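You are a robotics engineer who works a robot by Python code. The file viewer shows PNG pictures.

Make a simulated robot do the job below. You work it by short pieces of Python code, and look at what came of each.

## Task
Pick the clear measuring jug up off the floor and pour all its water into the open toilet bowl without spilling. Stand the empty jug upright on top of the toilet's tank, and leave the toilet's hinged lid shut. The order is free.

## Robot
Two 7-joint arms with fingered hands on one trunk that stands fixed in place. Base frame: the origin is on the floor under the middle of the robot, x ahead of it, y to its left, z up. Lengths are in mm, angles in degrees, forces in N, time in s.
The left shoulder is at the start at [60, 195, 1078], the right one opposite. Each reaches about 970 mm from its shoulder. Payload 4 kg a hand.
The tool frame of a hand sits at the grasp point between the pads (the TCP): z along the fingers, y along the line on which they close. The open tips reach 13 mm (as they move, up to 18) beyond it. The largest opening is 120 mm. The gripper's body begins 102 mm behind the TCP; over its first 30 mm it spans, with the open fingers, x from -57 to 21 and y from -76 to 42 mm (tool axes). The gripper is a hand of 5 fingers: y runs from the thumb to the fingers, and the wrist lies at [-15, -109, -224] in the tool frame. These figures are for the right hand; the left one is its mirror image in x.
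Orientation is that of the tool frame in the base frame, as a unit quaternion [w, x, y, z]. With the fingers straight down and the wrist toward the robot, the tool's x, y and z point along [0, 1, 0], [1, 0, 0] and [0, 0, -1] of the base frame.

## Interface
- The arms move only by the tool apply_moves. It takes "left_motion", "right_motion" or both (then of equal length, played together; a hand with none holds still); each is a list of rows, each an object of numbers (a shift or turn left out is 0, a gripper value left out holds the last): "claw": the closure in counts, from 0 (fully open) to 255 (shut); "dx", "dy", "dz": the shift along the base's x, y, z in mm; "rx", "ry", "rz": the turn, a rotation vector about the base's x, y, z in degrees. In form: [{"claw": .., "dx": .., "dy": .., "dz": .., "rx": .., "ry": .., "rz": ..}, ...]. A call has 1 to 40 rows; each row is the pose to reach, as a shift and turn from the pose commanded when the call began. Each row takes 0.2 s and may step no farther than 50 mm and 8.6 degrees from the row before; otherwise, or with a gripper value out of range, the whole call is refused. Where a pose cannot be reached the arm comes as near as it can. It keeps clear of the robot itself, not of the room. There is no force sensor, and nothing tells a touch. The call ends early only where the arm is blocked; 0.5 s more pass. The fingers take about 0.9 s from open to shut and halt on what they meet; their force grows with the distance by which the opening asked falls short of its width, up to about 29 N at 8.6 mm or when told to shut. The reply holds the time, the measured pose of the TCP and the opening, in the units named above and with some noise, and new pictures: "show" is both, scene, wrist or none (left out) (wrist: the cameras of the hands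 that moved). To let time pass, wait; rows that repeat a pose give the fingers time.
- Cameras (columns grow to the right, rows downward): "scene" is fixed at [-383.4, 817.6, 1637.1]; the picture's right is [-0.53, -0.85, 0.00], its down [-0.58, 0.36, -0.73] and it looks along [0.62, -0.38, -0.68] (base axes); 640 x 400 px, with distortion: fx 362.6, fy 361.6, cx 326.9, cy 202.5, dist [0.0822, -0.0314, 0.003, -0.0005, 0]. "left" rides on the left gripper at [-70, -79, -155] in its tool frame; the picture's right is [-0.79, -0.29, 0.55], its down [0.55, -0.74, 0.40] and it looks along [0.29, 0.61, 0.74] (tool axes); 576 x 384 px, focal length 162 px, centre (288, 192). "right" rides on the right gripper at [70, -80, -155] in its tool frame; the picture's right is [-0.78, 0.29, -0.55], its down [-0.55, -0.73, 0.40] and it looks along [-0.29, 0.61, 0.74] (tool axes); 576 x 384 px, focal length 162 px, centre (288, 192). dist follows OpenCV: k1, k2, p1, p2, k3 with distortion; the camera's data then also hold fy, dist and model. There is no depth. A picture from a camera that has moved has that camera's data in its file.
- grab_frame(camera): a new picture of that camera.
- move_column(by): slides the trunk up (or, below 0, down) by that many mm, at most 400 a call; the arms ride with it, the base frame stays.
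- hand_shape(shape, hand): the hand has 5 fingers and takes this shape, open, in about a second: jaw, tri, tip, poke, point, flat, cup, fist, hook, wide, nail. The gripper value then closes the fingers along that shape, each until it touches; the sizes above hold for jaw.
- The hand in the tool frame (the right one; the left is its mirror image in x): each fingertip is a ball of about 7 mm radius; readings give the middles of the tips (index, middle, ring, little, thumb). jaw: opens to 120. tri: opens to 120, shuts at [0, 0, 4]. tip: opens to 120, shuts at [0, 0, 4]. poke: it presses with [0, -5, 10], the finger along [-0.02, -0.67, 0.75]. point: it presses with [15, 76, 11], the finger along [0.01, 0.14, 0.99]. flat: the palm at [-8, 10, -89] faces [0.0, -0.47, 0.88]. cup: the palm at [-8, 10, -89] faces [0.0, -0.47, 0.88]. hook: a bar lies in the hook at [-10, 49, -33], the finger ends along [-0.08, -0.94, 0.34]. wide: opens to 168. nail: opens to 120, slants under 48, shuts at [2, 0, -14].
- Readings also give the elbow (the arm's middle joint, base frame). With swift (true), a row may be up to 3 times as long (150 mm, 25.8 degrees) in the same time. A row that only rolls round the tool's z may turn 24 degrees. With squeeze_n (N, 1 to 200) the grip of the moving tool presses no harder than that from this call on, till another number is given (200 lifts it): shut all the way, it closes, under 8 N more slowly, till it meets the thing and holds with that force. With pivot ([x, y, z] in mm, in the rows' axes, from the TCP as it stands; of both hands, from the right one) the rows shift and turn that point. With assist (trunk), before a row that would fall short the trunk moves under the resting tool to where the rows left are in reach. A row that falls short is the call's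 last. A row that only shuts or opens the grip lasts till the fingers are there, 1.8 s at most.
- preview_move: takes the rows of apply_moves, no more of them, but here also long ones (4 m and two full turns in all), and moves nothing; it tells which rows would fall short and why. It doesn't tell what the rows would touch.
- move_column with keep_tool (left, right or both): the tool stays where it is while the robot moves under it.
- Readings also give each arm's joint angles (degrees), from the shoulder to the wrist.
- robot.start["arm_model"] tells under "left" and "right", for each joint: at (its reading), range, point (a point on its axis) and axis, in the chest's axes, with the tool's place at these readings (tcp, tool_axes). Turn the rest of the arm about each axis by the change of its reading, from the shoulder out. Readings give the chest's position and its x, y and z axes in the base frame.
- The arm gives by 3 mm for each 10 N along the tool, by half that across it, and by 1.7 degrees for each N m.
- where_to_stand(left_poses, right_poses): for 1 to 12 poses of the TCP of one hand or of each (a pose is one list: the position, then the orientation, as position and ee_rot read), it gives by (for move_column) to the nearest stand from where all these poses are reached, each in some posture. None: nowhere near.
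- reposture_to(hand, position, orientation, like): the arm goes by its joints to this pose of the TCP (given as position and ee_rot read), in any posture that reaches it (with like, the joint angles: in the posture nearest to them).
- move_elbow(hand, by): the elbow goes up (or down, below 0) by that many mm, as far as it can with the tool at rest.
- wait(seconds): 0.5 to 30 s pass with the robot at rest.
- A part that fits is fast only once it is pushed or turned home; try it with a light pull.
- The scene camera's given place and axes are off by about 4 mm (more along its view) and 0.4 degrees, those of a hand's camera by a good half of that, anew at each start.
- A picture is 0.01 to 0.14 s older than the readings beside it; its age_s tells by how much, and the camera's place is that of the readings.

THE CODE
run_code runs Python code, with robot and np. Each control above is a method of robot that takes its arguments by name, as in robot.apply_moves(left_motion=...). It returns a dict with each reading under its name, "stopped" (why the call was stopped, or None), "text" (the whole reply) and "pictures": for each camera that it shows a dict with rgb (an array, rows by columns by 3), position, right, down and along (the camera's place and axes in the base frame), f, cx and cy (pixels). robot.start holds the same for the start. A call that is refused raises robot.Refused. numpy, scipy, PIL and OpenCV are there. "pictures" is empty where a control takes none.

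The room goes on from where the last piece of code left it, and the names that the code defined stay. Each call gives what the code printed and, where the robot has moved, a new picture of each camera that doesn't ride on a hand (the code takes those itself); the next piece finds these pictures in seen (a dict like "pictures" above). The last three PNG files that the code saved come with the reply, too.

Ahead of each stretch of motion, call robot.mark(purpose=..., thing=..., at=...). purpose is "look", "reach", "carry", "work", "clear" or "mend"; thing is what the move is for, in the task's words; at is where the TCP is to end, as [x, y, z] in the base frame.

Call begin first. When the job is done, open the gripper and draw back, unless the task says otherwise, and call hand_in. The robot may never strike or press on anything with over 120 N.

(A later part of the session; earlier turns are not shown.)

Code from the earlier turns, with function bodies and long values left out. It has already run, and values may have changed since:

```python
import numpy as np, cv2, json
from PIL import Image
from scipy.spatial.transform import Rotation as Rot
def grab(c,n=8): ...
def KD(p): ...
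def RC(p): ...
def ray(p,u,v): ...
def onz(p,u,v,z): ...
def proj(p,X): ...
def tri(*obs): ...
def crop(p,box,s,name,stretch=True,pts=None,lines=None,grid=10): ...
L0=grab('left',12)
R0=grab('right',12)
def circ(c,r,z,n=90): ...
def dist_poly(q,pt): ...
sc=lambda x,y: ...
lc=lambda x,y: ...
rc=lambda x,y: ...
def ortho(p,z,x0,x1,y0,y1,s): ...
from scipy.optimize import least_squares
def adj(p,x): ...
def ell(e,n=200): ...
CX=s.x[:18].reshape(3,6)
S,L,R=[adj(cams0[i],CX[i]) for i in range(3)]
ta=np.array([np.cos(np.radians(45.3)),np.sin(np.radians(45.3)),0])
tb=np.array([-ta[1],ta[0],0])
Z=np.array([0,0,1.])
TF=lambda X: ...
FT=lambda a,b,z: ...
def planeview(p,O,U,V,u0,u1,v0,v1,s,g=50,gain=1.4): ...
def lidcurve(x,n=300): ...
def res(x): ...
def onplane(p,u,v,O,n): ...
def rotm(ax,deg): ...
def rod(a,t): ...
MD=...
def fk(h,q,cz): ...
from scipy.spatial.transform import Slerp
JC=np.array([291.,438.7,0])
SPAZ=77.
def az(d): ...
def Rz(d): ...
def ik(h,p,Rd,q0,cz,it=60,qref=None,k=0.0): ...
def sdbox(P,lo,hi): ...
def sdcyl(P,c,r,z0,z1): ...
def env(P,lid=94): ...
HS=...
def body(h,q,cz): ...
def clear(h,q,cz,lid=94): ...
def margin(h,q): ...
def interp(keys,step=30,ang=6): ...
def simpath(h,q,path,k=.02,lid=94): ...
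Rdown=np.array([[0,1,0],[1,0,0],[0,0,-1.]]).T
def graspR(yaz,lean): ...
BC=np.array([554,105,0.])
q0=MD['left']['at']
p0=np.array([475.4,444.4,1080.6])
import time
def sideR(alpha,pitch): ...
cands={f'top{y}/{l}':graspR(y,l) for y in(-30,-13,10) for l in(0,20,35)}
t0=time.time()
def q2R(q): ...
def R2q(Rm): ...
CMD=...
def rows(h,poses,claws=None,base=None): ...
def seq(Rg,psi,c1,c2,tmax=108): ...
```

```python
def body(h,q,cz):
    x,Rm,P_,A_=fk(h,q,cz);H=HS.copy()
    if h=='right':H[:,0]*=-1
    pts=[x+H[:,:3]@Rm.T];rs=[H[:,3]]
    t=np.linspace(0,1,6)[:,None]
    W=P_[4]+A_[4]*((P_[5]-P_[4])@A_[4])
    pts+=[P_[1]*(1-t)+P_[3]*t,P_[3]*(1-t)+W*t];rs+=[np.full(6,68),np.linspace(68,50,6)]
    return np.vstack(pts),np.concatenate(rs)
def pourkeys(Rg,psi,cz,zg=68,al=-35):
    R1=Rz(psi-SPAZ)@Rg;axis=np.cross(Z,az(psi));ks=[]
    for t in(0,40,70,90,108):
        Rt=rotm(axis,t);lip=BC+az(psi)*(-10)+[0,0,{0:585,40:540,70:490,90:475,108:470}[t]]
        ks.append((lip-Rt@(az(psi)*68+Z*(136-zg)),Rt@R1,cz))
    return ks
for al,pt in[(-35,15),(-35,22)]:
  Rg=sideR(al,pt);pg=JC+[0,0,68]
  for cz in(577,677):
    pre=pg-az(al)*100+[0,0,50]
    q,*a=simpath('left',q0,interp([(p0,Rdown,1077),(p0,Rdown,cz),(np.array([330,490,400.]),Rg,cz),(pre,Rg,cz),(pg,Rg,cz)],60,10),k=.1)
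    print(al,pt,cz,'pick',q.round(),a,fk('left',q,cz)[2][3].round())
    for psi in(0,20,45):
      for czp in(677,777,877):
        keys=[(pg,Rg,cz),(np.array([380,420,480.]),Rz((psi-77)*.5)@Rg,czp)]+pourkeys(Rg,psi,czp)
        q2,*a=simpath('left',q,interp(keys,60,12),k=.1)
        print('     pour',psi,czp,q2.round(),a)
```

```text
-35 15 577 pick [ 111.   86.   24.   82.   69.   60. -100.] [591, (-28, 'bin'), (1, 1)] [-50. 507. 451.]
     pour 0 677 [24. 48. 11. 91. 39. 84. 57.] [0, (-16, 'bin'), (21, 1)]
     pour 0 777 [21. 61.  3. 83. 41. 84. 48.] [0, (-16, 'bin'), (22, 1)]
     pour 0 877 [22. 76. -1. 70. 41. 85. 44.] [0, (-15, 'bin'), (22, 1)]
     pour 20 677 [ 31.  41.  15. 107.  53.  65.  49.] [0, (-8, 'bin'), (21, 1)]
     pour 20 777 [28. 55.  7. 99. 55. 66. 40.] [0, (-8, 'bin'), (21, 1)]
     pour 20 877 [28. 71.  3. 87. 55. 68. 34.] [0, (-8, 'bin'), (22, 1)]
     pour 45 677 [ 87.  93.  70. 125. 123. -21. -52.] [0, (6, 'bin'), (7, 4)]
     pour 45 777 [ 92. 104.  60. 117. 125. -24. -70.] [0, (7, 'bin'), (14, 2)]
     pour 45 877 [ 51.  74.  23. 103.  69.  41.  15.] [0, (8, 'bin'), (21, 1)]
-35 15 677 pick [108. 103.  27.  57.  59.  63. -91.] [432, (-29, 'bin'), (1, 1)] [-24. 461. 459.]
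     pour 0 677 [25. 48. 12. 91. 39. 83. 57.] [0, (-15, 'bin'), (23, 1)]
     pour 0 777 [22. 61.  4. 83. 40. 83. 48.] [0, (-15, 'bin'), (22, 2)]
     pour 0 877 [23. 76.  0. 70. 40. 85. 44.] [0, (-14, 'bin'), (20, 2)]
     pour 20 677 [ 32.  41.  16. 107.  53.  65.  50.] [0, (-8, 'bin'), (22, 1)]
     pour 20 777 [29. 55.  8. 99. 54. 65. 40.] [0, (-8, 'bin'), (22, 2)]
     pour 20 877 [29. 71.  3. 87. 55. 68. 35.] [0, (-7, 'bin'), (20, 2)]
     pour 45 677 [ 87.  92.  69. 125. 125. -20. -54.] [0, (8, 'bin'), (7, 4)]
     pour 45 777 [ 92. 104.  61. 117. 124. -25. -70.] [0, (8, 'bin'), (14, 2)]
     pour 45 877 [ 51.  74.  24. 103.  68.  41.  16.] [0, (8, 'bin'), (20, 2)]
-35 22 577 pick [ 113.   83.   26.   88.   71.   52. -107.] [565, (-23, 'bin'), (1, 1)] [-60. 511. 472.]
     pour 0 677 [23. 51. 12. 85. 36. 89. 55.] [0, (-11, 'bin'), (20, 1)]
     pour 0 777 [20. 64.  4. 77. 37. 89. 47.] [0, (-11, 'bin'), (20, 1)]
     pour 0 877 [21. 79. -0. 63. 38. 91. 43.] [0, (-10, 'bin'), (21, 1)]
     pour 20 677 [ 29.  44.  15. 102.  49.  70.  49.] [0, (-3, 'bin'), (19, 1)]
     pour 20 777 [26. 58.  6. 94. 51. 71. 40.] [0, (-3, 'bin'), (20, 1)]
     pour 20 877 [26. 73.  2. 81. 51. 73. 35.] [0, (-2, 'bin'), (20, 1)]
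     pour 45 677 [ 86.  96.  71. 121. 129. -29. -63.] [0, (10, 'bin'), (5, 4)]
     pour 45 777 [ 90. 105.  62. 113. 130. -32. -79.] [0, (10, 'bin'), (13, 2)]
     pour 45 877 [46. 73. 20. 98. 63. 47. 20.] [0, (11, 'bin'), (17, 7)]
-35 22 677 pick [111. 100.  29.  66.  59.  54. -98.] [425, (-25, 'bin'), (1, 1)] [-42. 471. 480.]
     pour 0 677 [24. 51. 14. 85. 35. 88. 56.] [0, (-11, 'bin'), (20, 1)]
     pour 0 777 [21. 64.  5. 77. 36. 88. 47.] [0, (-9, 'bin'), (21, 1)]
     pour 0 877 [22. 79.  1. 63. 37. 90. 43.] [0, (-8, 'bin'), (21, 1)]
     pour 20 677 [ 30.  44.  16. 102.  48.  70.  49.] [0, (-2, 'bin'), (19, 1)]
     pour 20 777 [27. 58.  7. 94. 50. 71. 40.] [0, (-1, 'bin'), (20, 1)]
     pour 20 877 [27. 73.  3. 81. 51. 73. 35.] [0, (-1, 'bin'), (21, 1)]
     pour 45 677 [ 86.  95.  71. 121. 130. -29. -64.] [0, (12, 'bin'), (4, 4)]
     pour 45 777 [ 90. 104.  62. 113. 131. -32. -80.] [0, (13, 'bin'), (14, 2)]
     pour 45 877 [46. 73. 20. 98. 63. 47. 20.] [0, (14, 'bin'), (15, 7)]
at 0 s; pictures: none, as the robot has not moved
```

```python
def lidpt(th,u,b,n=0):
    c,s_=np.cos(np.radians(th)),np.sin(np.radians(th));return FT(-u*c+n*s_,b,410+u*s_+n*c)
def lidR(pitch,gam,under):
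    # hand points at the hinge, turned by gam about the lid normal; pitch about the hinge
    z=np.cos(np.radians(gam))*ta-np.sin(np.radians(gam))*tb
    y=Z if under=='thumb' else -Z
    return rotm(tb,pitch)@np.c_[np.cross(y,z),y,z]
rng=np.random.default_rng(0)
for h,gams in(('right',(0,-25,-45)),('left',(0,30,50))):
  for under in('thumb','fingers'):
    for gam in gams:
      for cz in(877,977,1077):
        u=228+230*np.cos(np.radians(gam*.7));b=165*np.sin(np.radians(gam*.7))
        p1,p2=(70,40) if under=='thumb' else (55,35)
        path=[]
        for th in np.linspace(94,2,10):
            Rm=lidR(p2+(p1-p2)*th/94,gam,under);sg=1 if under=='thumb' else -1
            path.append((lidpt(th,u,b)+Rm[:,1]*sg*35,Rm,cz))
        best=None
        for tr in range(6):
            rg=MD[h]['rg'];qs=MD[h]['at']+rng.normal(0,1,7)*np.array([20,20,40,10,70,50,80])*(tr>0)
            q,e=ik(h,*path[0][:2],qs,cz,k=.1)
            if e>2: continue
            q2,we,wc,wm=simpath(h,q,path,k=.1,lid=None)
            sc_=(-(we>3),min(wm[0],wc[0]/2))
            if best is None or sc_>best[0]:best=(sc_,q.round(),q2.round(),we,wc,wm)
        if best and best[3]<=3:print(h,under,gam,cz,*best[1:])
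```

```text
right thumb 0 1077 [-36.  99. -58.  24. -91. -29. 125.] [ 13. 116. -16.  87. -51. -99. -24.] 2 (67, 'bowl') (1, 6)
left thumb 0 877 [-43.  67. -76.  73.   3.  28.  51.] [-100.  117.  -27.   96.  -30.   59.  161.] 0 (-112, 'chest') (1, 2)
left thumb 30 877 [ 21.  22.  13.  89.  84. -18. -71.] [ -49.  108.   -1.  101.   75. -106.   29.] 0 (-20, 'chest') (3, 4)
left fingers 0 1077 [   9.   69.   28.   36.  -45.   83. -125.] [ -36.  104.   -9.   92. -104.   25.    8.] 0 (85, 'bowl') (14, 2)
left fingers 30 877 [ 34.  44.  34.  48. 160. -81.  16.] [ 10.  79.  31. 129.  39. -65. 158.] 0 (46, 'chest') (9, 5)
left fingers 30 1077 [ 44.  56.  37.  62. 152. -60.  14.] [ 28. 108.  25. 102.  17. -61. 145.] 0 (80, 'bowl') (10, 2)
left fingers 50 977 [  8.  44. -27.  62.  43.  73. 153.] [ -2.  91. -22. 122. 155.  67.  28.] 0 (35, 'chest') (7, 4)
left fingers 50 1077 [  60.   60.   63.   78.  -36.   56. -170.] [ -12.  109.  -11.  109.   -7.  -68. -155.] 0 (51, 'chest') (4, 4)
at 0 s; pictures: none, as the robot has not moved
```

```python
B=np.array([onz(L,u,v,0)[:2] for u,v in[(365,354),(370,350),(376,348.7),(384,352),(394,358),(404,369),(412,383)]]);print(B.round())
c=least_squares(lambda x:np.linalg.norm(B-x[:2],axis=1)-x[2],[100,700,120]).x;print(c)
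ln=[circ((50,744),126,350),circ((50,744),120,0)]
crop(L,(300,320,460,384),7,'a.png',lines=ln,grid=20)
def sph(p,P,r):
    out=[]
    for c,rr in zip(P,r):
        d=c-p['position'];d/=np.linalg.norm(d);u=np.cross(d,Z);u/=np.linalg.norm(u);v=np.cross(d,u);t=np.linspace(0,2*np.pi,30)[:,None]
        out.append(c+rr*(np.cos(t)*u+np.sin(t)*v))
    return out
P,r=body('left',q0,1077.1)
crop(S,(240,0,520,250),4,'b.png',lines=sph(S,P,r),grid=20)
print('spout',onz(S,305.5,339,136),onz(L,394.5,307,136),onz(R,25,273,136))
print('handle',tri((S,339,329.5),(L,434,305.5),(R,63,298)),onz(S,341,341,45),tri((S,341,341),(R,77,294.5)))
```

```text
[[163. 786.]
 [172. 750.]
 [171. 717.]
 [151. 685.]
 [122. 652.]
 [ 79. 632.]
 [ 32. 629.]]
[ 52.30117082 747.22897885 118.89070546]
spout [306.78536751 507.89127078 136.        ] [314.41139955 504.16140383 136.        ] [304.35301016 508.87414643 136.        ]
handle (array([271.22317176, 353.7476125 , 121.55901385]), [5.1, 4.5, 4.5]) [256.09536759 357.17891747  45.        ] (array([272.03492678, 348.21712128,   8.97741563]), [2.1, 2.1])
at 0 s; pictures: a.png, b.png
```

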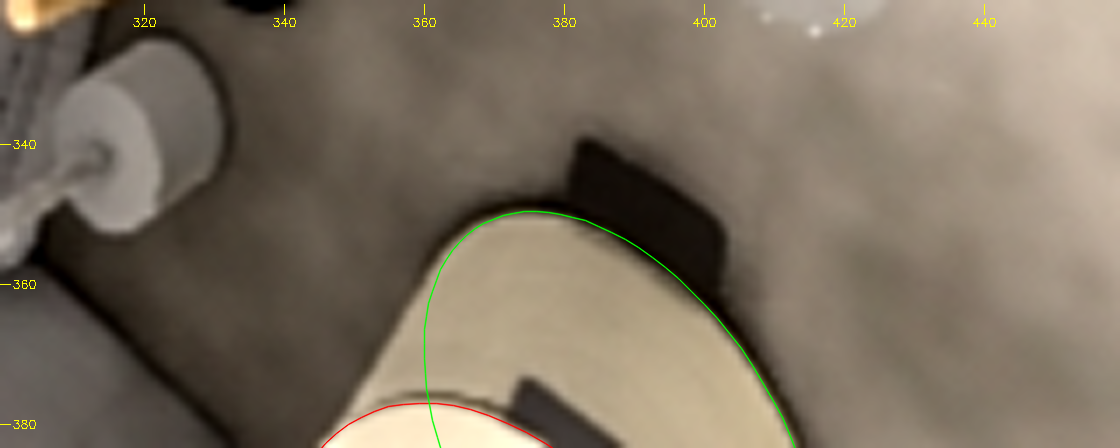

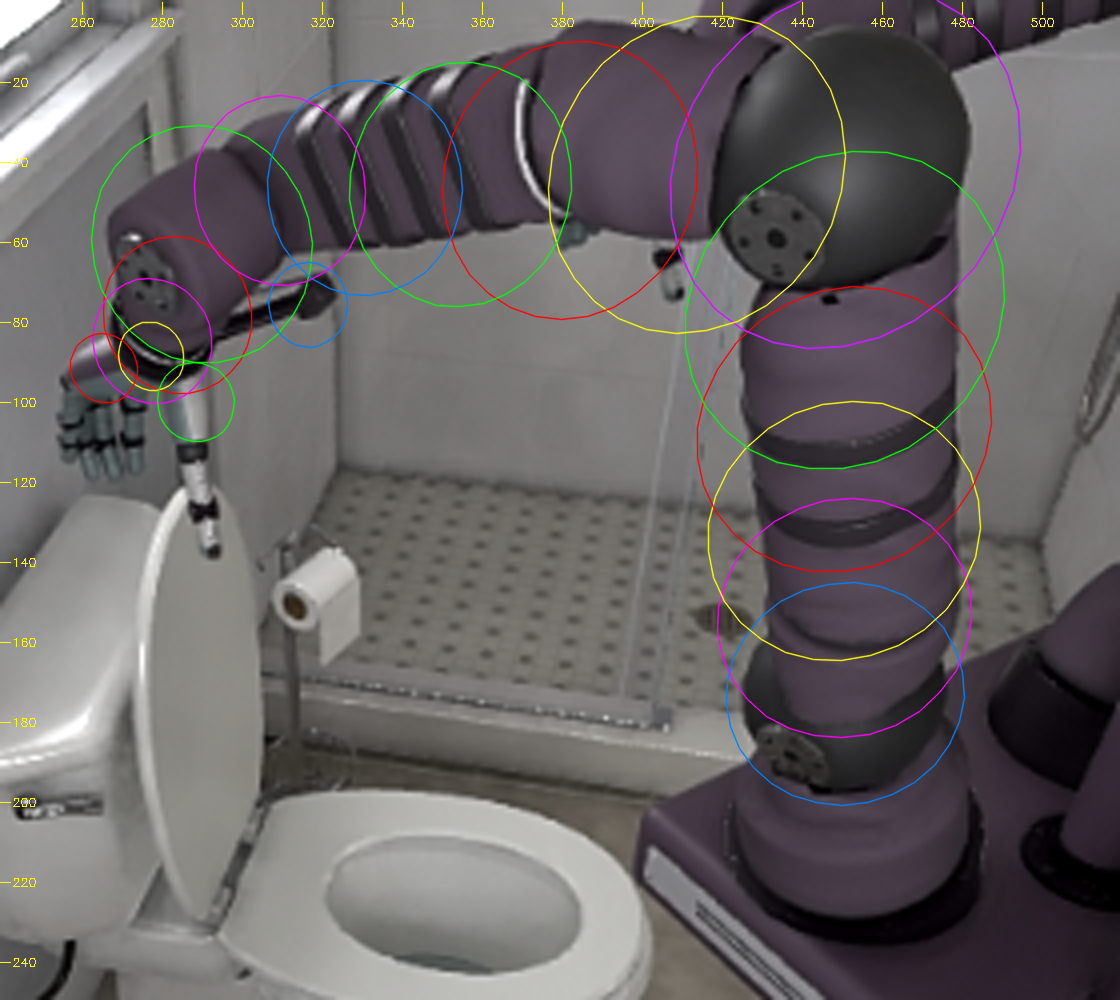

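```python
HS=np.array([[15,-67,-168,42],[15,-109,-224,54],[-70,-79,-160,22],[15,-25,-135,38],[0,15,-105,22],[35,15,-105,22],[0,-55,-100,22]],float)
def body(h,q,cz):
    x,Rm,P_,A_=fk(h,q,cz);H=HS.copy()
    if h=='right':H[:,0]*=-1
    pts=[x+H[:,:3]@Rm.T];rs=[H[:,3]]
    t=np.linspace(0,1,6)[:,None]
    W=P_[4]+A_[4]*((P_[5]-P_[4])@A_[4])
    pts+=[P_[1]*(1-t)+P_[3]*t,P_[3]*(1-t)+W*t];rs+=[np.full(6,58),np.array([58,54,50,46,44,42.])]
    return np.vstack(pts),np.concatenate(rs)
def pv(ks,h='left',cz0=1077):
    r=robot.preview_move(**{h+'_motion':rows(h,[(p+[0,0,cz0-c],Rm) for p,Rm,c in ks])})
    return r['text'].split(h+' fingertips')[0].strip()[:260]
Rg=sideR(-35,18);pg=JC+[0,0,68];pre=pg+[-55,-5,120]
for cz in(577,677):
    base=[(np.array([400,450,1080-(1077-cz)-200.]),Slerp([0,1],Rot.from_matrix([Rdown,Rg]))(.55).as_matrix(),cz),(pre,Rg,cz),(pg,Rg,cz)]
    print(cz,pv(base))
    q=q0.copy()
    for p,Rm,c in interp([(p0-[0,0,1077-cz],Rdown,cz)]+base,60,12):
        q,e=ik('left',p,Rm,q,c,k=.1);print('   ',p.round(),q.round(),round(e),clear('left',q,c))
    for psi in(0,20,40):
      for czp in(677,777,877):
        keys=base+[(pg+[20,0,150],Rg,cz),(np.array([380,420,480.]),Rz((psi-77)*.5)@Rg,czp)]+pourkeys(Rg,psi,czp)
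        print('  ',psi,czp,pv(keys))
```

```text
577 every row is in reach
    [460. 446. 540.] [ 14.  -7. -11. 117.   7.  27. -30.] 0 (109, 'tank')
    [445. 447. 500.] [ 10.  -5. -24. 118.  31.  26. -51.] 0 (132, 'tank')
    [430. 448. 460.] [ 10.  -0. -36. 119.  60.  32. -77.] 0 (155, 'tank')
    [415. 449. 420.] [ 18.   9. -42. 120.  81.  45. -94.] 0 (180, 'tank')
    [400. 450. 380.] [  27.   19.  -43.  121.   94.   59. -102.] 0 (166, 'bin')
    [367. 447. 342.] [  37.   29.  -42.  123.   99.   72. -107.] 0 (110, 'bin')
    [334. 443. 303.] [  47.   39.  -39.  122.  103.   83. -110.] 0 (45, 'bin')
    [302. 440. 265.] [  57.   49.  -35.  118.  104.   91. -111.] 0 (14, 'bin')
    [269. 437. 226.] [  67.   58.  -31.  113.  104.   96. -110.] 0 (24, 'bin')
    [236. 434. 188.] [  76.   67.  -26.  106.  103.   99. -107.] 0 (31, 'bin')
    [254. 435. 148.] [  78.   72.  -22.   99.  104.   96. -107.] 0 (30, 'bin')
    [273. 437. 108.] [  79.   77.  -18.   92.  105.   92. -106.] 0 (30, 'bin')
    [291. 439.  68.] [  80.   82.  -15.   84.  106.   88. -104.] 0 (33, 'bin')
   0 677 every row is in reach
   0 777 every row is in reach
   0 877 every row is in reach
   20 677 every row is in reach
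   20 777 every row is in reach
   20 877 every row is in reach
   40 677 every row is in reach
   40 777 every row is in reach
   40 877 every row is in reach
677 every row is in reach
    [460. 446. 640.] [ 14.  -7. -11. 117.   7.  27. -30.] 0 (109, 'tank')
    [445. 447. 600.] [ 10.  -5. -24. 118.  31.  26. -51.] 0 (132, 'tank')
    [430. 448. 560.] [ 10.  -0. -36. 119.  60.  32. -77.] 0 (155, 'tank')
    [415. 449. 520.] [ 18.   9. -42. 120.  81.  45. -94.] 0 (180, 'tank')
    [400. 450. 480.] [  27.   19.  -43.  121.   94.   59. -102.] 0 (206, 'tank')
    [373. 447. 431.] [  37.   30.  -42.  122.  101.   71. -108.] 0 (185, 'bin')
    [345. 445. 383.] [  46.   42.  -38.  119.  105.   81. -112.] 0 (119, 'bin')
    [318. 442. 334.] [  56.   52.  -34.  115.  107.   88. -113.] 0 (53, 'bin')
    [291. 439. 285.] [  65.   62.  -30.  108.  107.   93. -113.] 0 (16, 'bin')
    [263. 436. 237.] [  73.   72.  -26.   99.  107.   95. -110.] 0 (26, 'bin')
    [236. 434. 188.] [  81.   81.  -22.   88.  105.   96. -105.] 0 (37, 'bin')
    [254. 435. 148.] [  82.   87.  -19.   80.  106.   92. -104.] 0 (38, 'bin')
    [273. 437. 108.] [  82.   92.  -16.   71.  106.   88. -101.] 0 (35, 'bin')
    [291. 439.  68.] [ 83.  99. -14.  60. 106.  84. -97.] 0 (33, 'bin')
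   0 677 every row is in reach
   0 777 every row is in reach
   0 877 every row is in reach
   20 677 every row is in reach
   20 777 every row is in reach
   20 877 every row is in reach
   40 677 every row is in reach
   40 777 every row is in reach
   40 877 every row is in reach
at 0 s; pictures: scene
```

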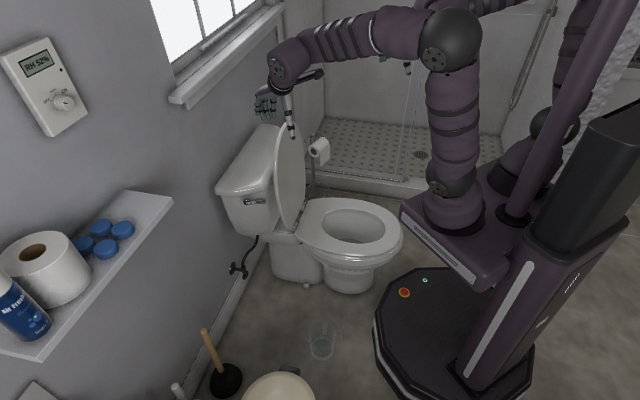

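```python
cz=677
base=[(np.array([400,450,480.]),Slerp([0,1],Rot.from_matrix([Rdown,Rg]))(.55).as_matrix(),cz),(pre,Rg,cz),(pg,Rg,cz)]
q=q0.copy()
q,*a=simpath('left',q,interp([(p0-[0,0,400],Rdown,cz)]+base,60,12),k=.1);qpick=q.copy();print(q.round(),a)
psi=20
pk=pourkeys(Rg,psi,677)
q,*a=simpath('left',q,interp([base[-1],(pg+[30,-10,150],Rg,cz),(np.array([400,400,480.]),Rz((psi-77)*.5)@Rg,cz)]+pk,60,12),k=.1);print(q.round(),a)
for al in(-15,0):
    Rp=sideR(al,18);pp=FT(165,150,735+68)
    keys=[pk[-1],(FT(-220,150,560),sideR(-55,18),677),(FT(-220,150,960),sideR(-55,18),1077),(FT(0,260,930),sideR(al-10,18),1077),(pp+[0,0,60],Rp,1077),(pp,Rp,1077)]
    q2,*a=simpath('left',q,interp(keys,60,12),k=.1);print('place',al,q2.round(),a)
    for gam in(0,20,40):
      for p1,p2 in((55,35),(70,30)):
        u=228+230*np.cos(np.radians(gam*.7));b=165*np.sin(np.radians(gam*.7))
        path=[]
        for th in np.linspace(94,2,5):
            Rm=lidR(p2+(p1-p2)*th/94,gam,'fingers');path.append((lidpt(th,u,b)-Rm[:,1]*35,Rm,1077))
        k2=[(pp,Rp,1077),(pp-az(al)*110+[0,0,110],Rp,1077),(path[0][0]+[-40,0,110],path[0][1],1077)]+path
        q3,*a=simpath('left',q2,interp(k2,40,8),k=.1,lid=None);print('   lid',gam,p1,p2,q3.round(),a, pv(base[:1]+[keys[3]]+k2)[:150])
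```

```text
[ 83.  99. -14.  60. 106.  84. -97.] [0, (16, 'bin'), (19, 2)]
[ 20.  42.   2. 104.  58.  73.  45.] [0, (28, 'bin'), (23, 4)]
place -15 [  39.   58.   -4.   83.  159.   48. -103.] [0, (42, 'tank'), (4, 5)]
   lid 0 55 35 [-10. 108.  17.  69.  79. -50. 146.] [70, (74, 'tank'), (1, 5)] left hand would fall short: row 9 (row 9: the arm would meet the other arm; short by 124.0 mm and 4.0 degrees; another posture of the arm reaches the 
   lid 0 70 30 [-20. 109.   9.  67.  87. -47. 150.] [207, (74, 'tank'), (1, 4)] left hand would fall short: row 5, 6 (row 5: the arm is stretched; short by 55.0 mm and 51.0 degrees; another posture of the arm reaches the last pose
   lid 20 55 35 [ 18. 109.  27.  94.  32. -62. 148.] [15, (74, 'tank'), (1, 5)] left hand would fall short: row 9, 10 (row 9: the arm would meet the other arm; short by 112.0 mm and 4.0 degrees; another posture of the arm reaches 
   lid 20 70 30 [ 22. 114.  30.  93.  27. -70. 144.] [16, (62, 'sill'), (1, 5)] every row is in reach
   lid 40 55 35 [ 57. 110.  28. 108.   2. -53. 119.] [0, (74, 'tank'), (1, 5)] every row is in reach
   lid 40 70 30 [ 59. 113.  28. 108.  -3. -58. 117.] [0, (64, 'sill'), (2, 5)] every row is in reach
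place 0 [  69.   81.   50.   87.  163.   59. -161.] [136, (33, 'lid'), (1, 5)]
   lid 0 55 35 [ 52. 117.  42. 100. 163. 109. -57.] [1217, (84, 'tank'), (1, 2)] left hand would fall short: row 5, 6, 7, 8, 9, 10 (row 5: joint 1 at its end (1 is at the shoulder); short by 60.0 mm and 63.0 degrees; another postur
   lid 0 70 30 [ 49. 117.  41.  97. 163. 109. -55.] [1165, (39, 'chest'), (1, 2)] left hand would fall short: row 5, 6, 7, 8, 9, 10 (row 5: joint 1 at its end (1 is at the shoulder); short by 66.0 mm and 70.0 degrees; another postur
   lid 20 55 35 [ 67. 117.  25. 104. 163.  80. -61.] [933, (20, 'chest'), (1, 2)] left hand would fall short: row 6, 9, 10 (row 6: joint 1 at its end (1 is at the shoulder); short by 88.0 mm and 0.0 degrees; another posture of the a
   lid 20 70 30 [ 63. 117.  24. 102. 163.  82. -58.] [1163, (20, 'chest'), (1, 2)] left hand would fall short: row 5, 6, 7, 9, 10 (row 5: joint 1 at its end (1 is at the shoulder); short by 23.0 mm and 28.0 degrees; another posture o
   lid 40 55 35 [ 28. 104.  -3. 105. 163.  57.  -5.] [959, (-25, 'chest'), (1, 2)] left hand would fall short: row 9, 10 (row 9: joint 2, 3, 5 at its end (1 is at the shoulder); short by 72.0 mm and 3.0 degrees; another posture of th
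   lid 40 70 30 [ 44. 109.   5. 104. 163.  60. -26.] [1036, (-21, 'chest'), (1, 2)] left hand would fall short: row 9, 10 (row 9: joint 2, 3, 5 at its end (1 is at the shoulder); short by 60.0 mm and 4.0 degrees; another posture of th
at 0 s; pictures: scene
```

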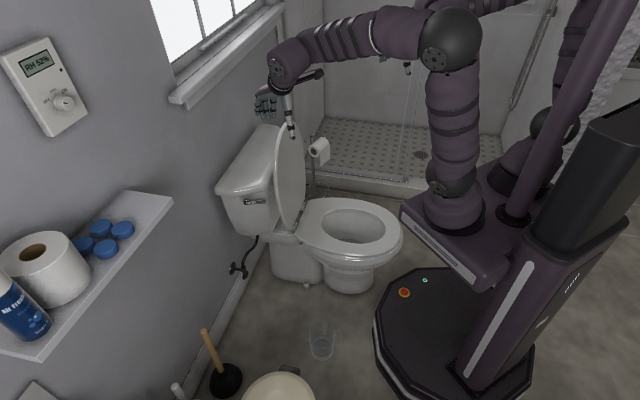

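```python
from scipy.interpolate import PchipInterpolator,CubicSpline
from scipy.spatial.transform import RotationSpline
def smooth(keys,vmax=40,wmax=7,ramp=3,n=None):
    P=np.array([k[0] for k in keys],float);Rs=Rot.from_matrix([k[1] for k in keys])
    d=np.maximum(np.linalg.norm(np.diff(P,axis=0),axis=1)/vmax,np.degrees((Rs[1:]*Rs[:-1].inv()).magnitude())/wmax);s=np.r_[0,np.cumsum(np.maximum(d,1e-3))]
    fp=PchipInterpolator(s,P);fr=RotationSpline(s,Rs)
    u=np.linspace(0,s[-1],400);Pu=fp(u);Ru=fr(u)
    c=np.r_[0,np.cumsum(np.maximum(np.linalg.norm(np.diff(Pu,axis=0),axis=1)/vmax,np.degrees((Ru[1:]*Ru[:-1].inv()).magnitude())/wmax))]
    n=n or int(np.ceil(c[-1]+ramp))
    i=np.arange(n)+.5;w=np.minimum(1,np.minimum(i,n-i)/max(ramp,1e-6));w=np.sin(w*np.pi/2)
    uu=np.interp(np.cumsum(w)/w.sum()*c[-1],c,u)
    return [(fp(x),fr(x).as_matrix()) for x in uu]
ST={}
def note(r,pr=True):
    ST.update({k:v for k,v in r.items() if k not in('pictures','text')})
    if pr:print('stopped',r['stopped'],'|',{k:r[k] for k in r if k.startswith('left_') or k in('time_s','chest position','right_position')})
def go(poses,claws=None,h='left',**kw):
    r=robot.apply_moves(**{h+'_motion':rows(h,poses,claws)},**kw);note(r)
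    if r['stopped'] is None: CMD[h]=(np.array(poses[-1][0],float),poses[-1][1])
    else: print(r['text'])
    return r
def col(by,**kw):
    r=robot.move_column(by=by,**kw);note(r)
    if 'keep_tool' not in kw:
        for h in CMD:CMD[h]=(CMD[h][0]+[0,0,by],CMD[h][1])
    return r
Rg=sideR(-35,18);pre=np.array([252,438,200.])
path=smooth([CMD['left'],(np.array([400,448,860.]),Slerp([0,1],Rot.from_matrix([Rdown,Rg]))(.55).as_matrix()),(pre+[0,0,400],Rg)],vmax=44,wmax=7.5)
print(len(path),robot.preview_move(left_motion=rows('left',path))['text'])
print(simpath('left',q0,[(p,Rm,1077) for p,Rm in path],k=.1))
robot.mark(purpose='reach',thing='clear measuring jug',at=[291,439,68])
note(robot.hand_shape(shape='wide',hand='left'))
r=go(path)
q=np.array(ST['left_joint angles']);cz=ST['chest position'][2]
print(fk('left',q,cz)[0],[(c,clear('left',q,cz-c)) for c in(0,100,200,250,300,350,400)])
```

```text
17 every row is in reach
left fingertips at the last pose, as now bent (base frame): [[294.0, 487.0, 604.0], [290.0, 490.0, 588.0], [282.0, 497.0, 574.0], [265.0, 510.0, 565.0], [213.0, 380.0, 600.0]]
(array([  82.22022006,   78.0048708 ,  -17.48692223,   90.26828899,
        102.59528682,   91.77418358, -105.93541156]), 0, (209, 'chest'), (23, 6))
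stopped None | {'time_s': 0.9, 'left_position': [474.9, 443.5, 1079.4], 'left_ee_rot': [0.001, 0.707, 0.707, -0.001], 'left_grip_width': 166.4, 'left_shape': 'wide', 'left_fingertips': [[-5.6, 90.1, -12.3], [11.3, 90.1, -10.9], [27.5, 90.2, -15.7], [47.2, 86.2, -32.1], [0.0, -90.3, -14.8]], 'left_joint angles': [14.6, -7.9, -3.4, 113.6, -8.5, 33.3, -19.5], 'left_elbow': [48.2, 313.8, 1409.2], 'right_position': [528.2, -6.3, 1135.1], 'chest position': [1.7, 1.1, 1077.1]}
stopped None | {'time_s': 5.5, 'left_position': [250.1, 438.0, 599.3], 'left_ee_rot': [0.56, 0.243, 0.772, -0.179], 'left_grip_width': 167.9, 'left_shape': 'wide', 'left_fingertips': [[-5.9, 90.4, -12.6], [10.6, 90.9, -13.4], [28.0, 93.0, -17.2], [46.2, 90.8, -35.6], [0.1, -91.7, -16.5]], 'left_joint angles': [75.9, 80.2, -25.3, 90.6, 109.1, 98.1, -104.2], 'left_elbow': [130.9, 529.2, 985.0], 'right_position': [527.7, -6.0, 1135.3], 'chest position': [0.9, 1.9, 1078.5]}
[250.80927026 436.77034937 600.87757941] [(0, (231, 'chest')), (100, (167, 'bin')), (200, (81, 'bin')), (250, (49, 'bin')), (300, (39, 'bin')), (350, (35, 'bin')), (400, (35, 'bin'))]
at 6 s; pictures: scene
```

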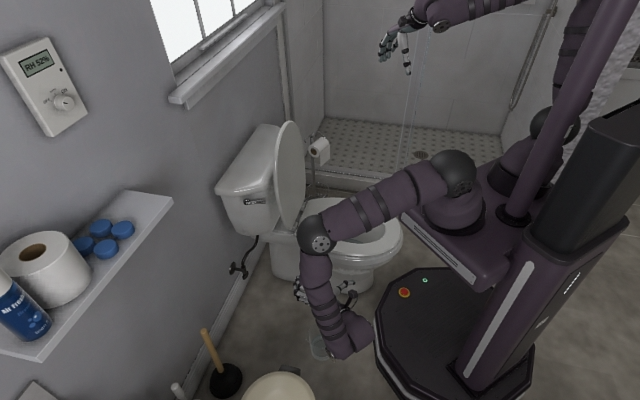

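```python
def grabL(n=8):
    p=grab('left',n);return p
L1=grabL();S1=adj(grab('scene',6),CX[0])
ln=[circ(JC,53,0),circ(JC,59,136),circ((51,746),126,350),circ((51,746),119,0)]
crop(L1,(0,0,576,384),2,'a.png',lines=ln,grid=50)
P,r=body('left',q,cz)
crop(S1,(260,130,500,400),4,'b.png',lines=sph(S1,P,r),grid=20)
uv=proj(L1,JC+[0,0,70])[0];print(uv)
u,v=uv.astype(int);crop(L1,(u-50,v-45,u+50,min(v+45,384)),9,'c.png',lines=ln)
```

```text
[193.05701796 316.09378934]
at 6 s; pictures: a.png, b.png, c.png
```

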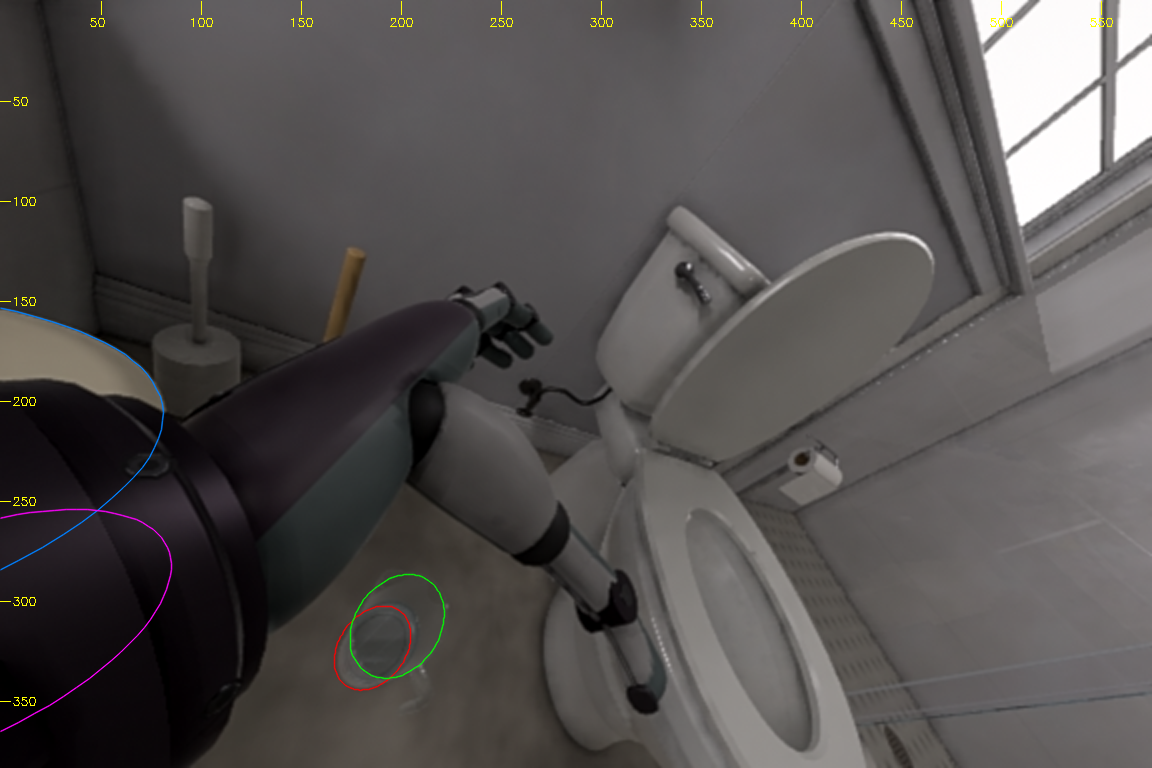

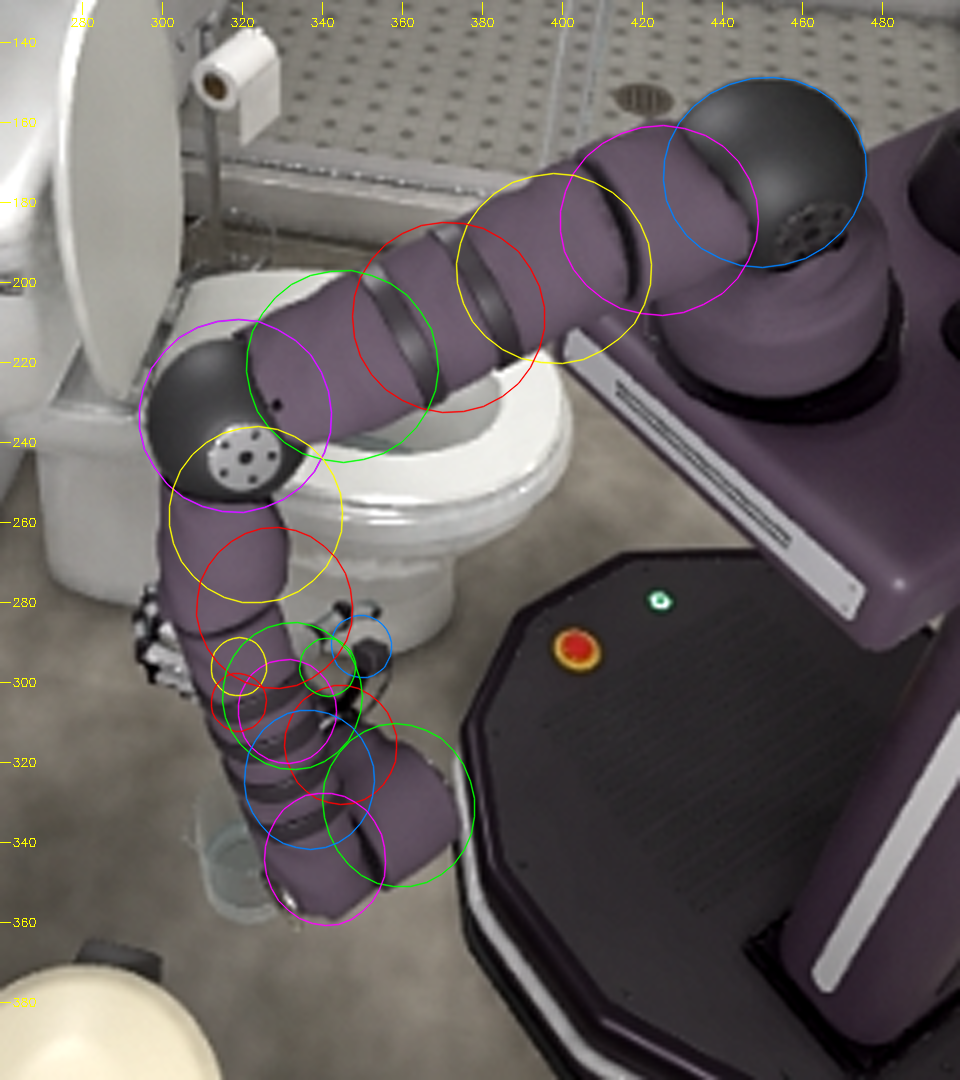

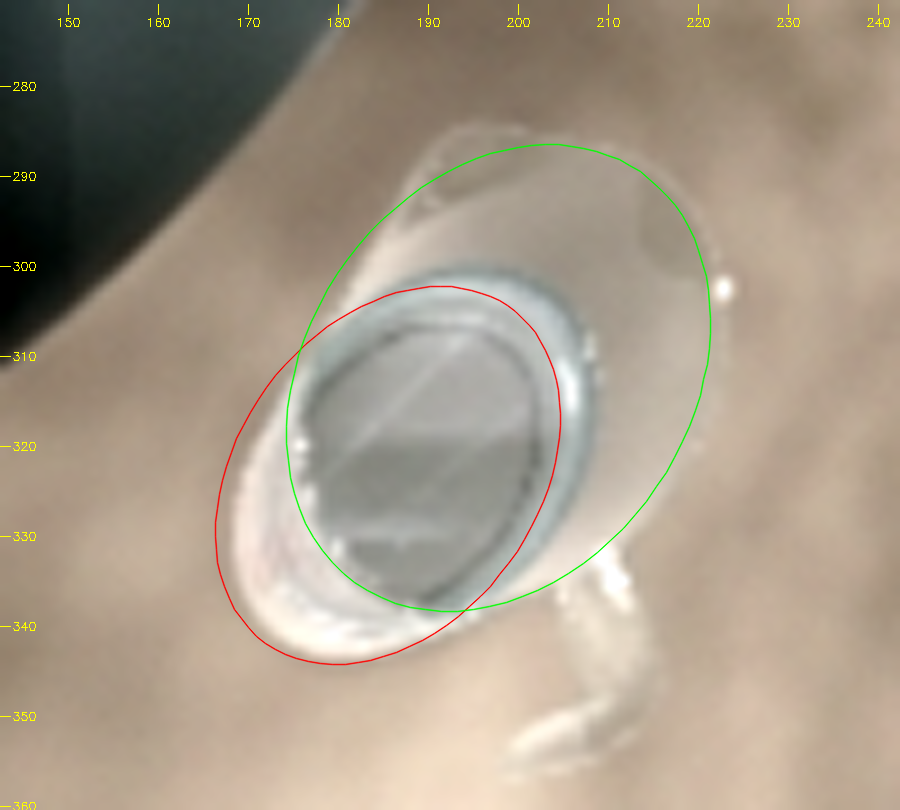

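```python
pr,Rr=np.array(ST['right_position']),q2R(ST['right_ee_rot'])
Image.fromarray(np.hstack([planeview(S1,pr,Rr[:,1],-Rr[:,2],-150,130,-40,220,.4,g=20,gain=2.0),planeview(R0,np.array([528,-5.8,1134.8]),Rr[:,1],-Rr[:,2],-150,130,-40,220,.4,g=20,gain=1.5)])).save('a.png')
pl,Rl=np.array(ST['left_position']),q2R(ST['left_ee_rot'])
Image.fromarray(np.hstack([planeview(L0,p0,Rr[:,1],-Rr[:,2],-150,130,-40,220,.4,g=20,gain=2.0),planeview(L1,pl,Rl[:,1],-Rl[:,2],-150,130,-40,220,.4,g=20,gain=2.0)])).save('b.png')
crop(S1,(370,0,440,85),11,'c.png')
```

```text
at 6 s; pictures: a.png, b.png, c.png
```

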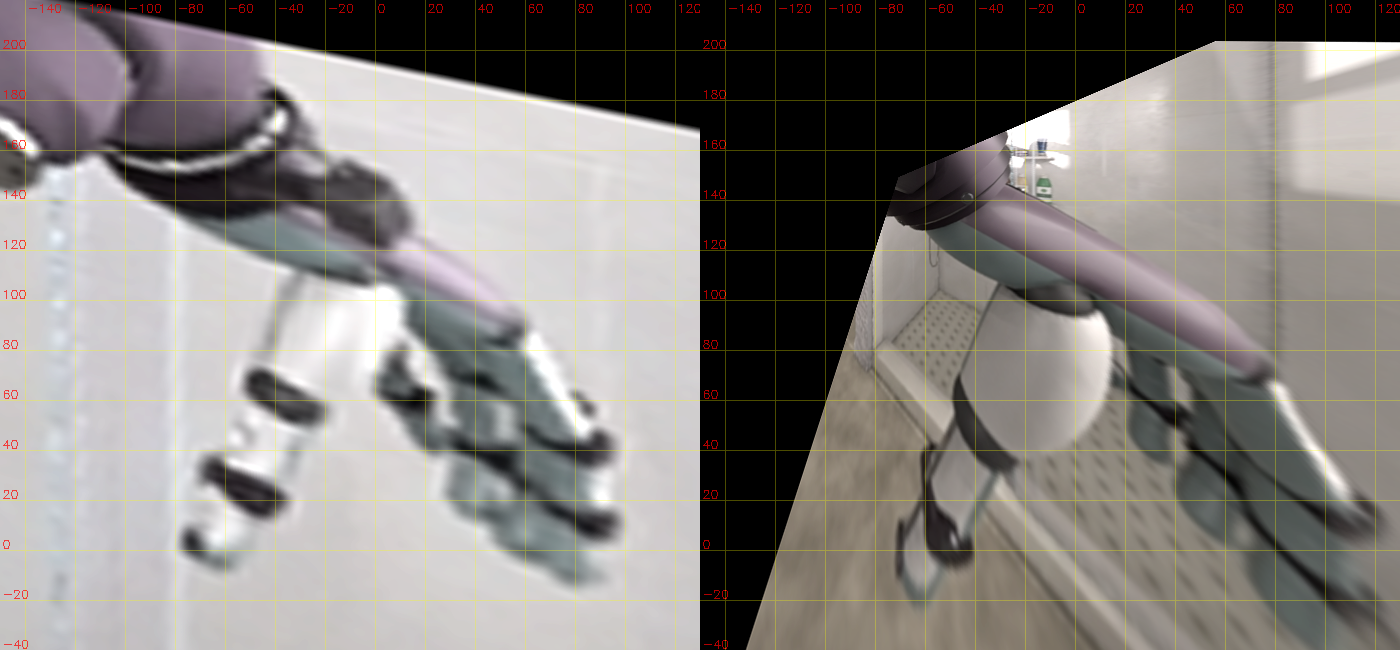

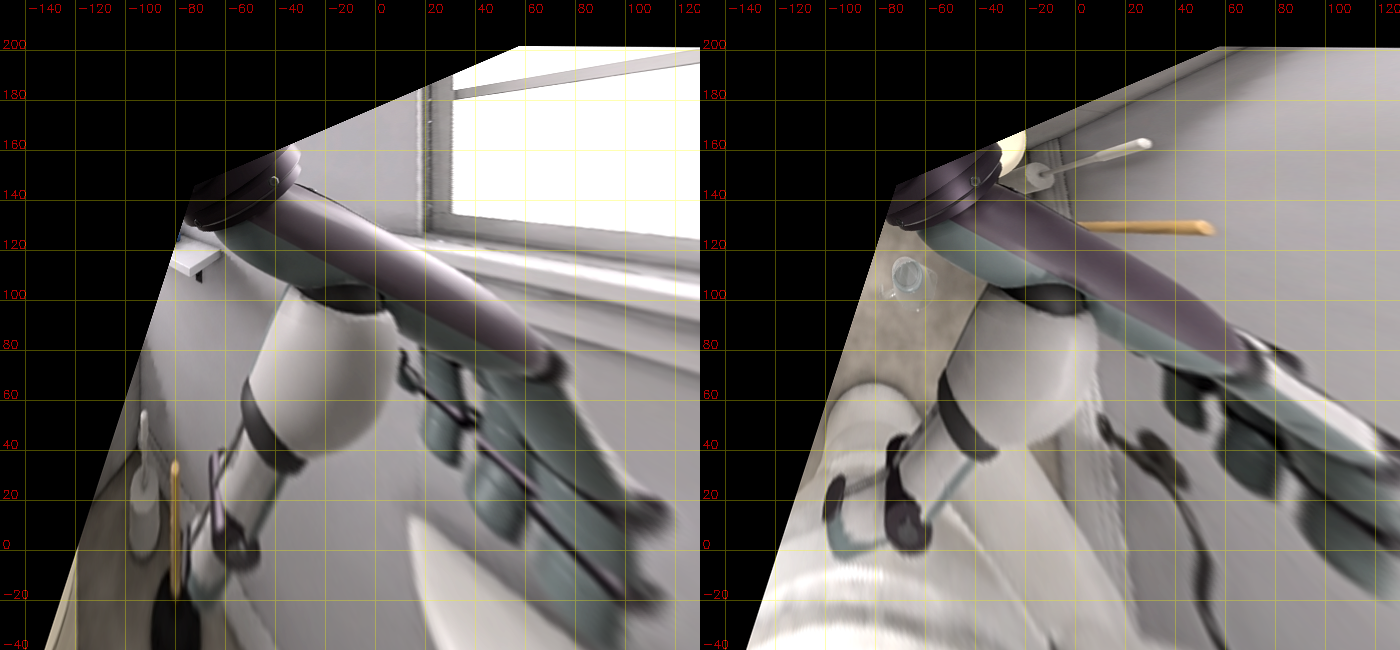

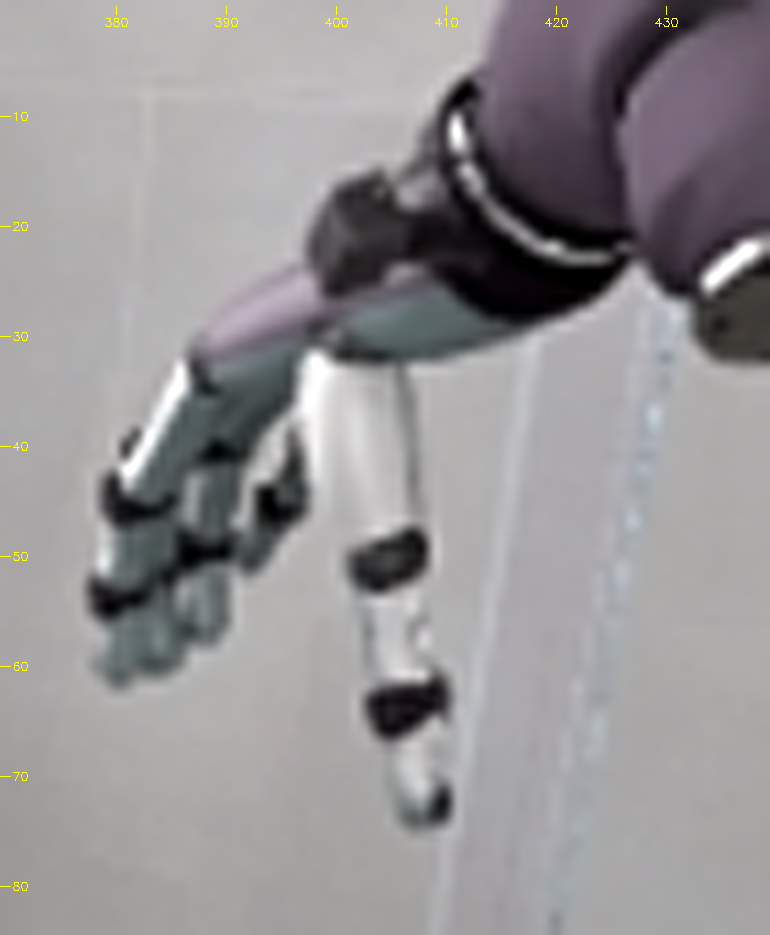

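```python
def body(h,q,cz):
    x,Rm,P_,A_=fk(h,q,cz);H=HS.copy()
    if h=='right':H[:,0]*=-1
    pts=[x+H[:,:3]@Rm.T];rs=[H[:,3]]
    t=np.linspace(0,1,6)[:,None]
    W=P_[4]+A_[4]*((P_[5]-P_[4])@A_[4]);E=P_[4]+A_[4]*((P_[3]-P_[4])@A_[4])
    pts+=[P_[1]*(1-t)+P_[3]*t,np.vstack([P_[3],(E*(1-t)+W*t)[1:]])];rs+=[np.full(6,58),np.array([56,46,44,42,42,45.])]
    return np.vstack(pts),np.concatenate(rs)
P,r=body('left',q,cz);print(P[13:].round())
crop(S1,(260,200,420,400),5,'b.png',lines=sph(S1,P[13:],r[13:]),grid=20)
cl=[(c,clear('left',q,cz-c)) for c in(200,250,300,350,400)];print(cl)
if min(c[1][0] for c in cl)>=25:
    col(-400)
    L2=grabL();S2=adj(grab('scene',6),CX[0])
    crop(L2,(0,0,576,384),2,'a.png',lines=[circ(JC,53,0),circ(JC,59,136)],grid=50)
    crop(S2,(230,250,420,400),6,'c.png',grid=20)
```

```text
[[131. 529. 985.]
 [113. 560. 914.]
 [ 86. 554. 848.]
 [ 60. 549. 783.]
 [ 33. 543. 718.]
 [  6. 538. 652.]]
[(200, (78, 'bin')), (250, (46, 'bin')), (300, (36, 'bin')), (350, (30, 'bin')), (400, (27, 'bin'))]
stopped None | {'time_s': 10.9, 'left_position': [251.0, 438.2, 200.1], 'left_ee_rot': [0.56, 0.243, 0.772, -0.179], 'left_grip_width': 167.9, 'left_shape': 'wide', 'left_fingertips': [[-5.9, 90.4, -12.6], [10.6, 90.9, -13.4], [28.0, 93.0, -17.2], [46.2, 90.8, -35.6], [0.1, -91.7, -16.5]], 'left_joint angles': [75.8, 80.0, -25.4, 90.9, 109.1, 98.3, -104.2], 'left_elbow': [130.2, 527.8, 588.0], 'right_position': [529.5, -7.5, 735.9], 'chest position': [0.6, -0.1, 678.2]}
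at 11 s; pictures: scene, b.png, a.png, c.png
```

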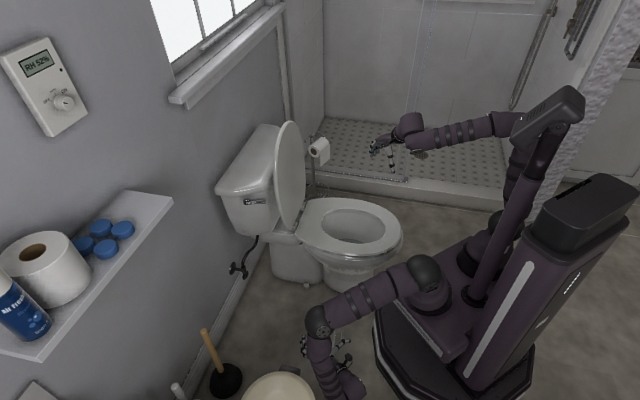

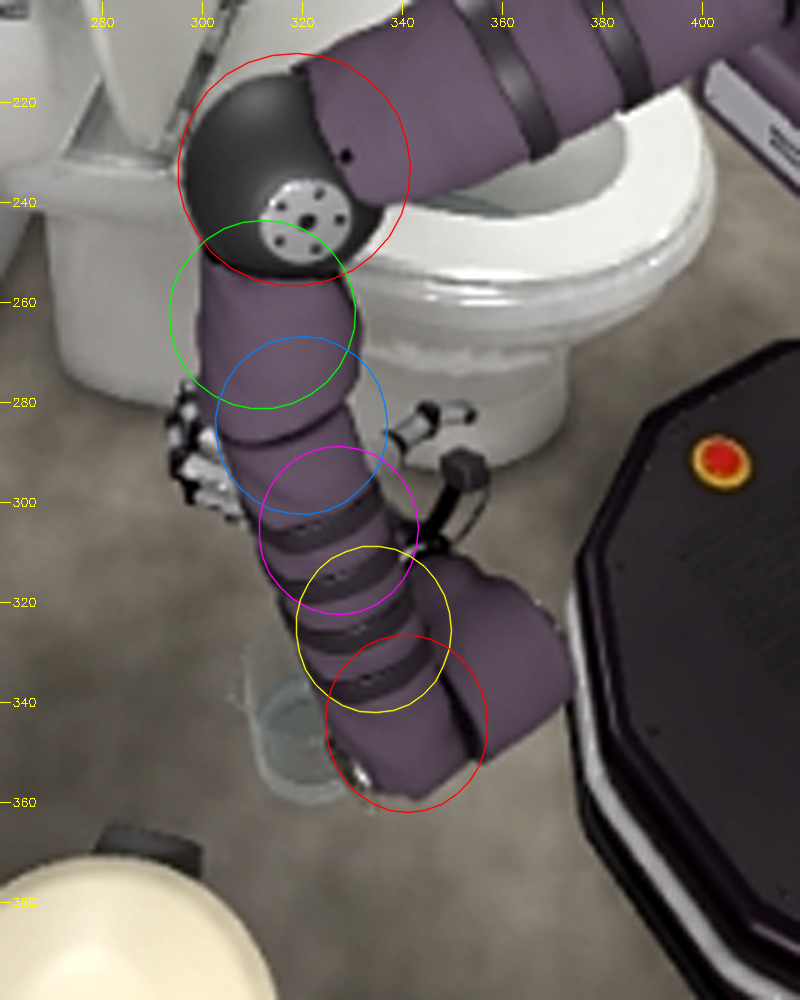

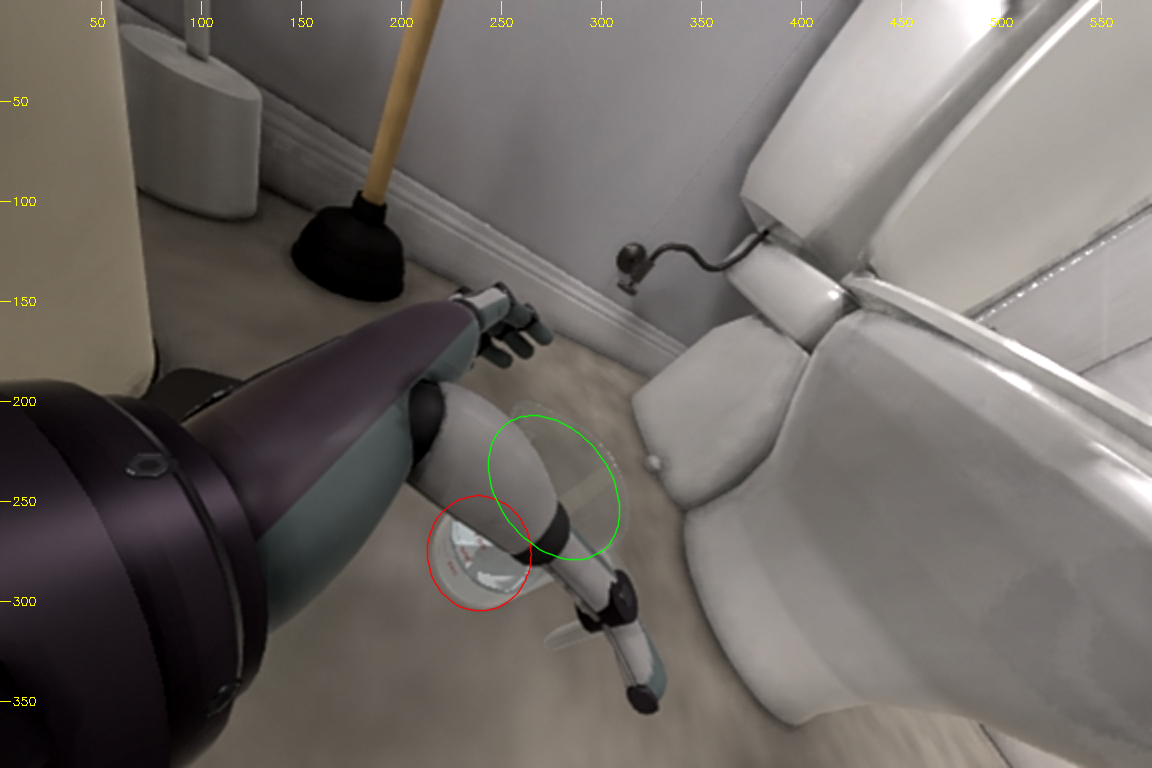

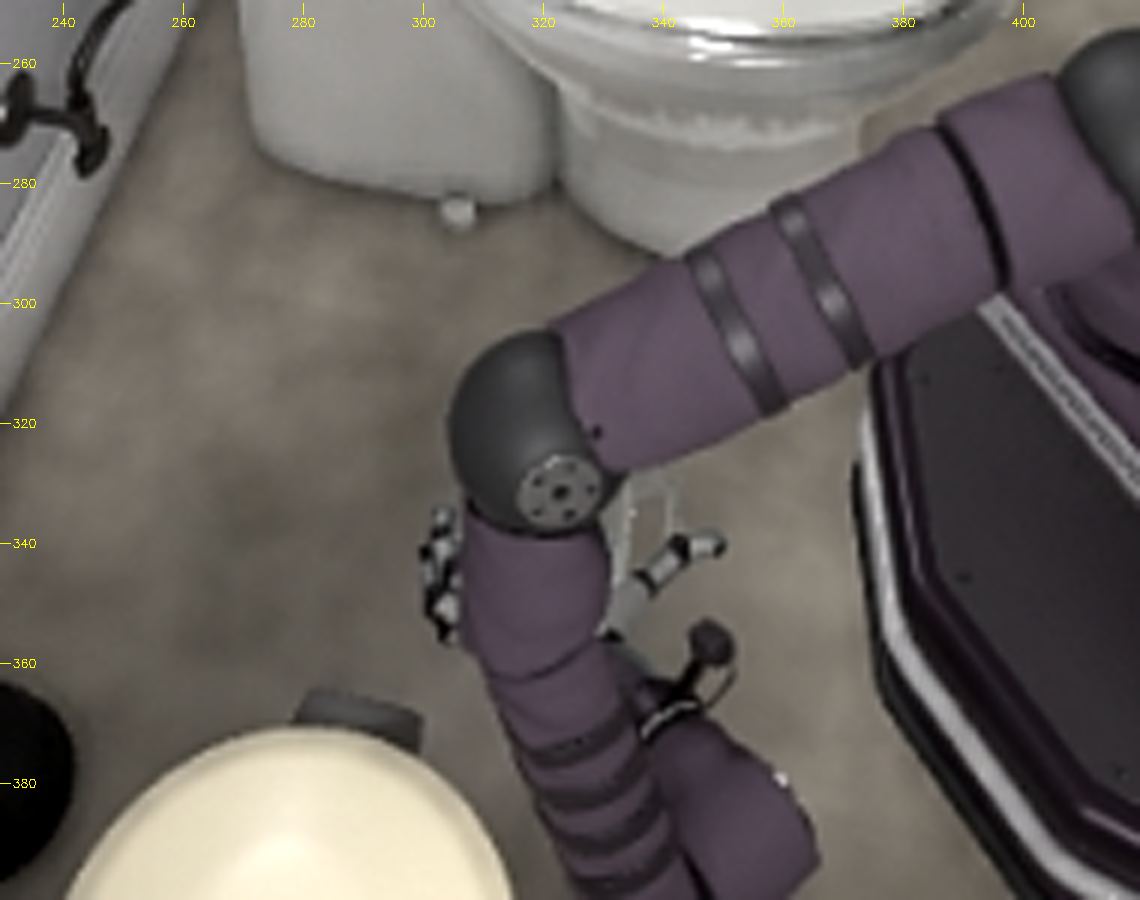

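```python
L2=grabL(16)
crop(L2,(200,190,330,335),7,'a.png',grid=10)
crop(L1,(155,275,235,365),11,'b.png',grid=10)
```

```text
at 11 s; pictures: a.png, b.png
```

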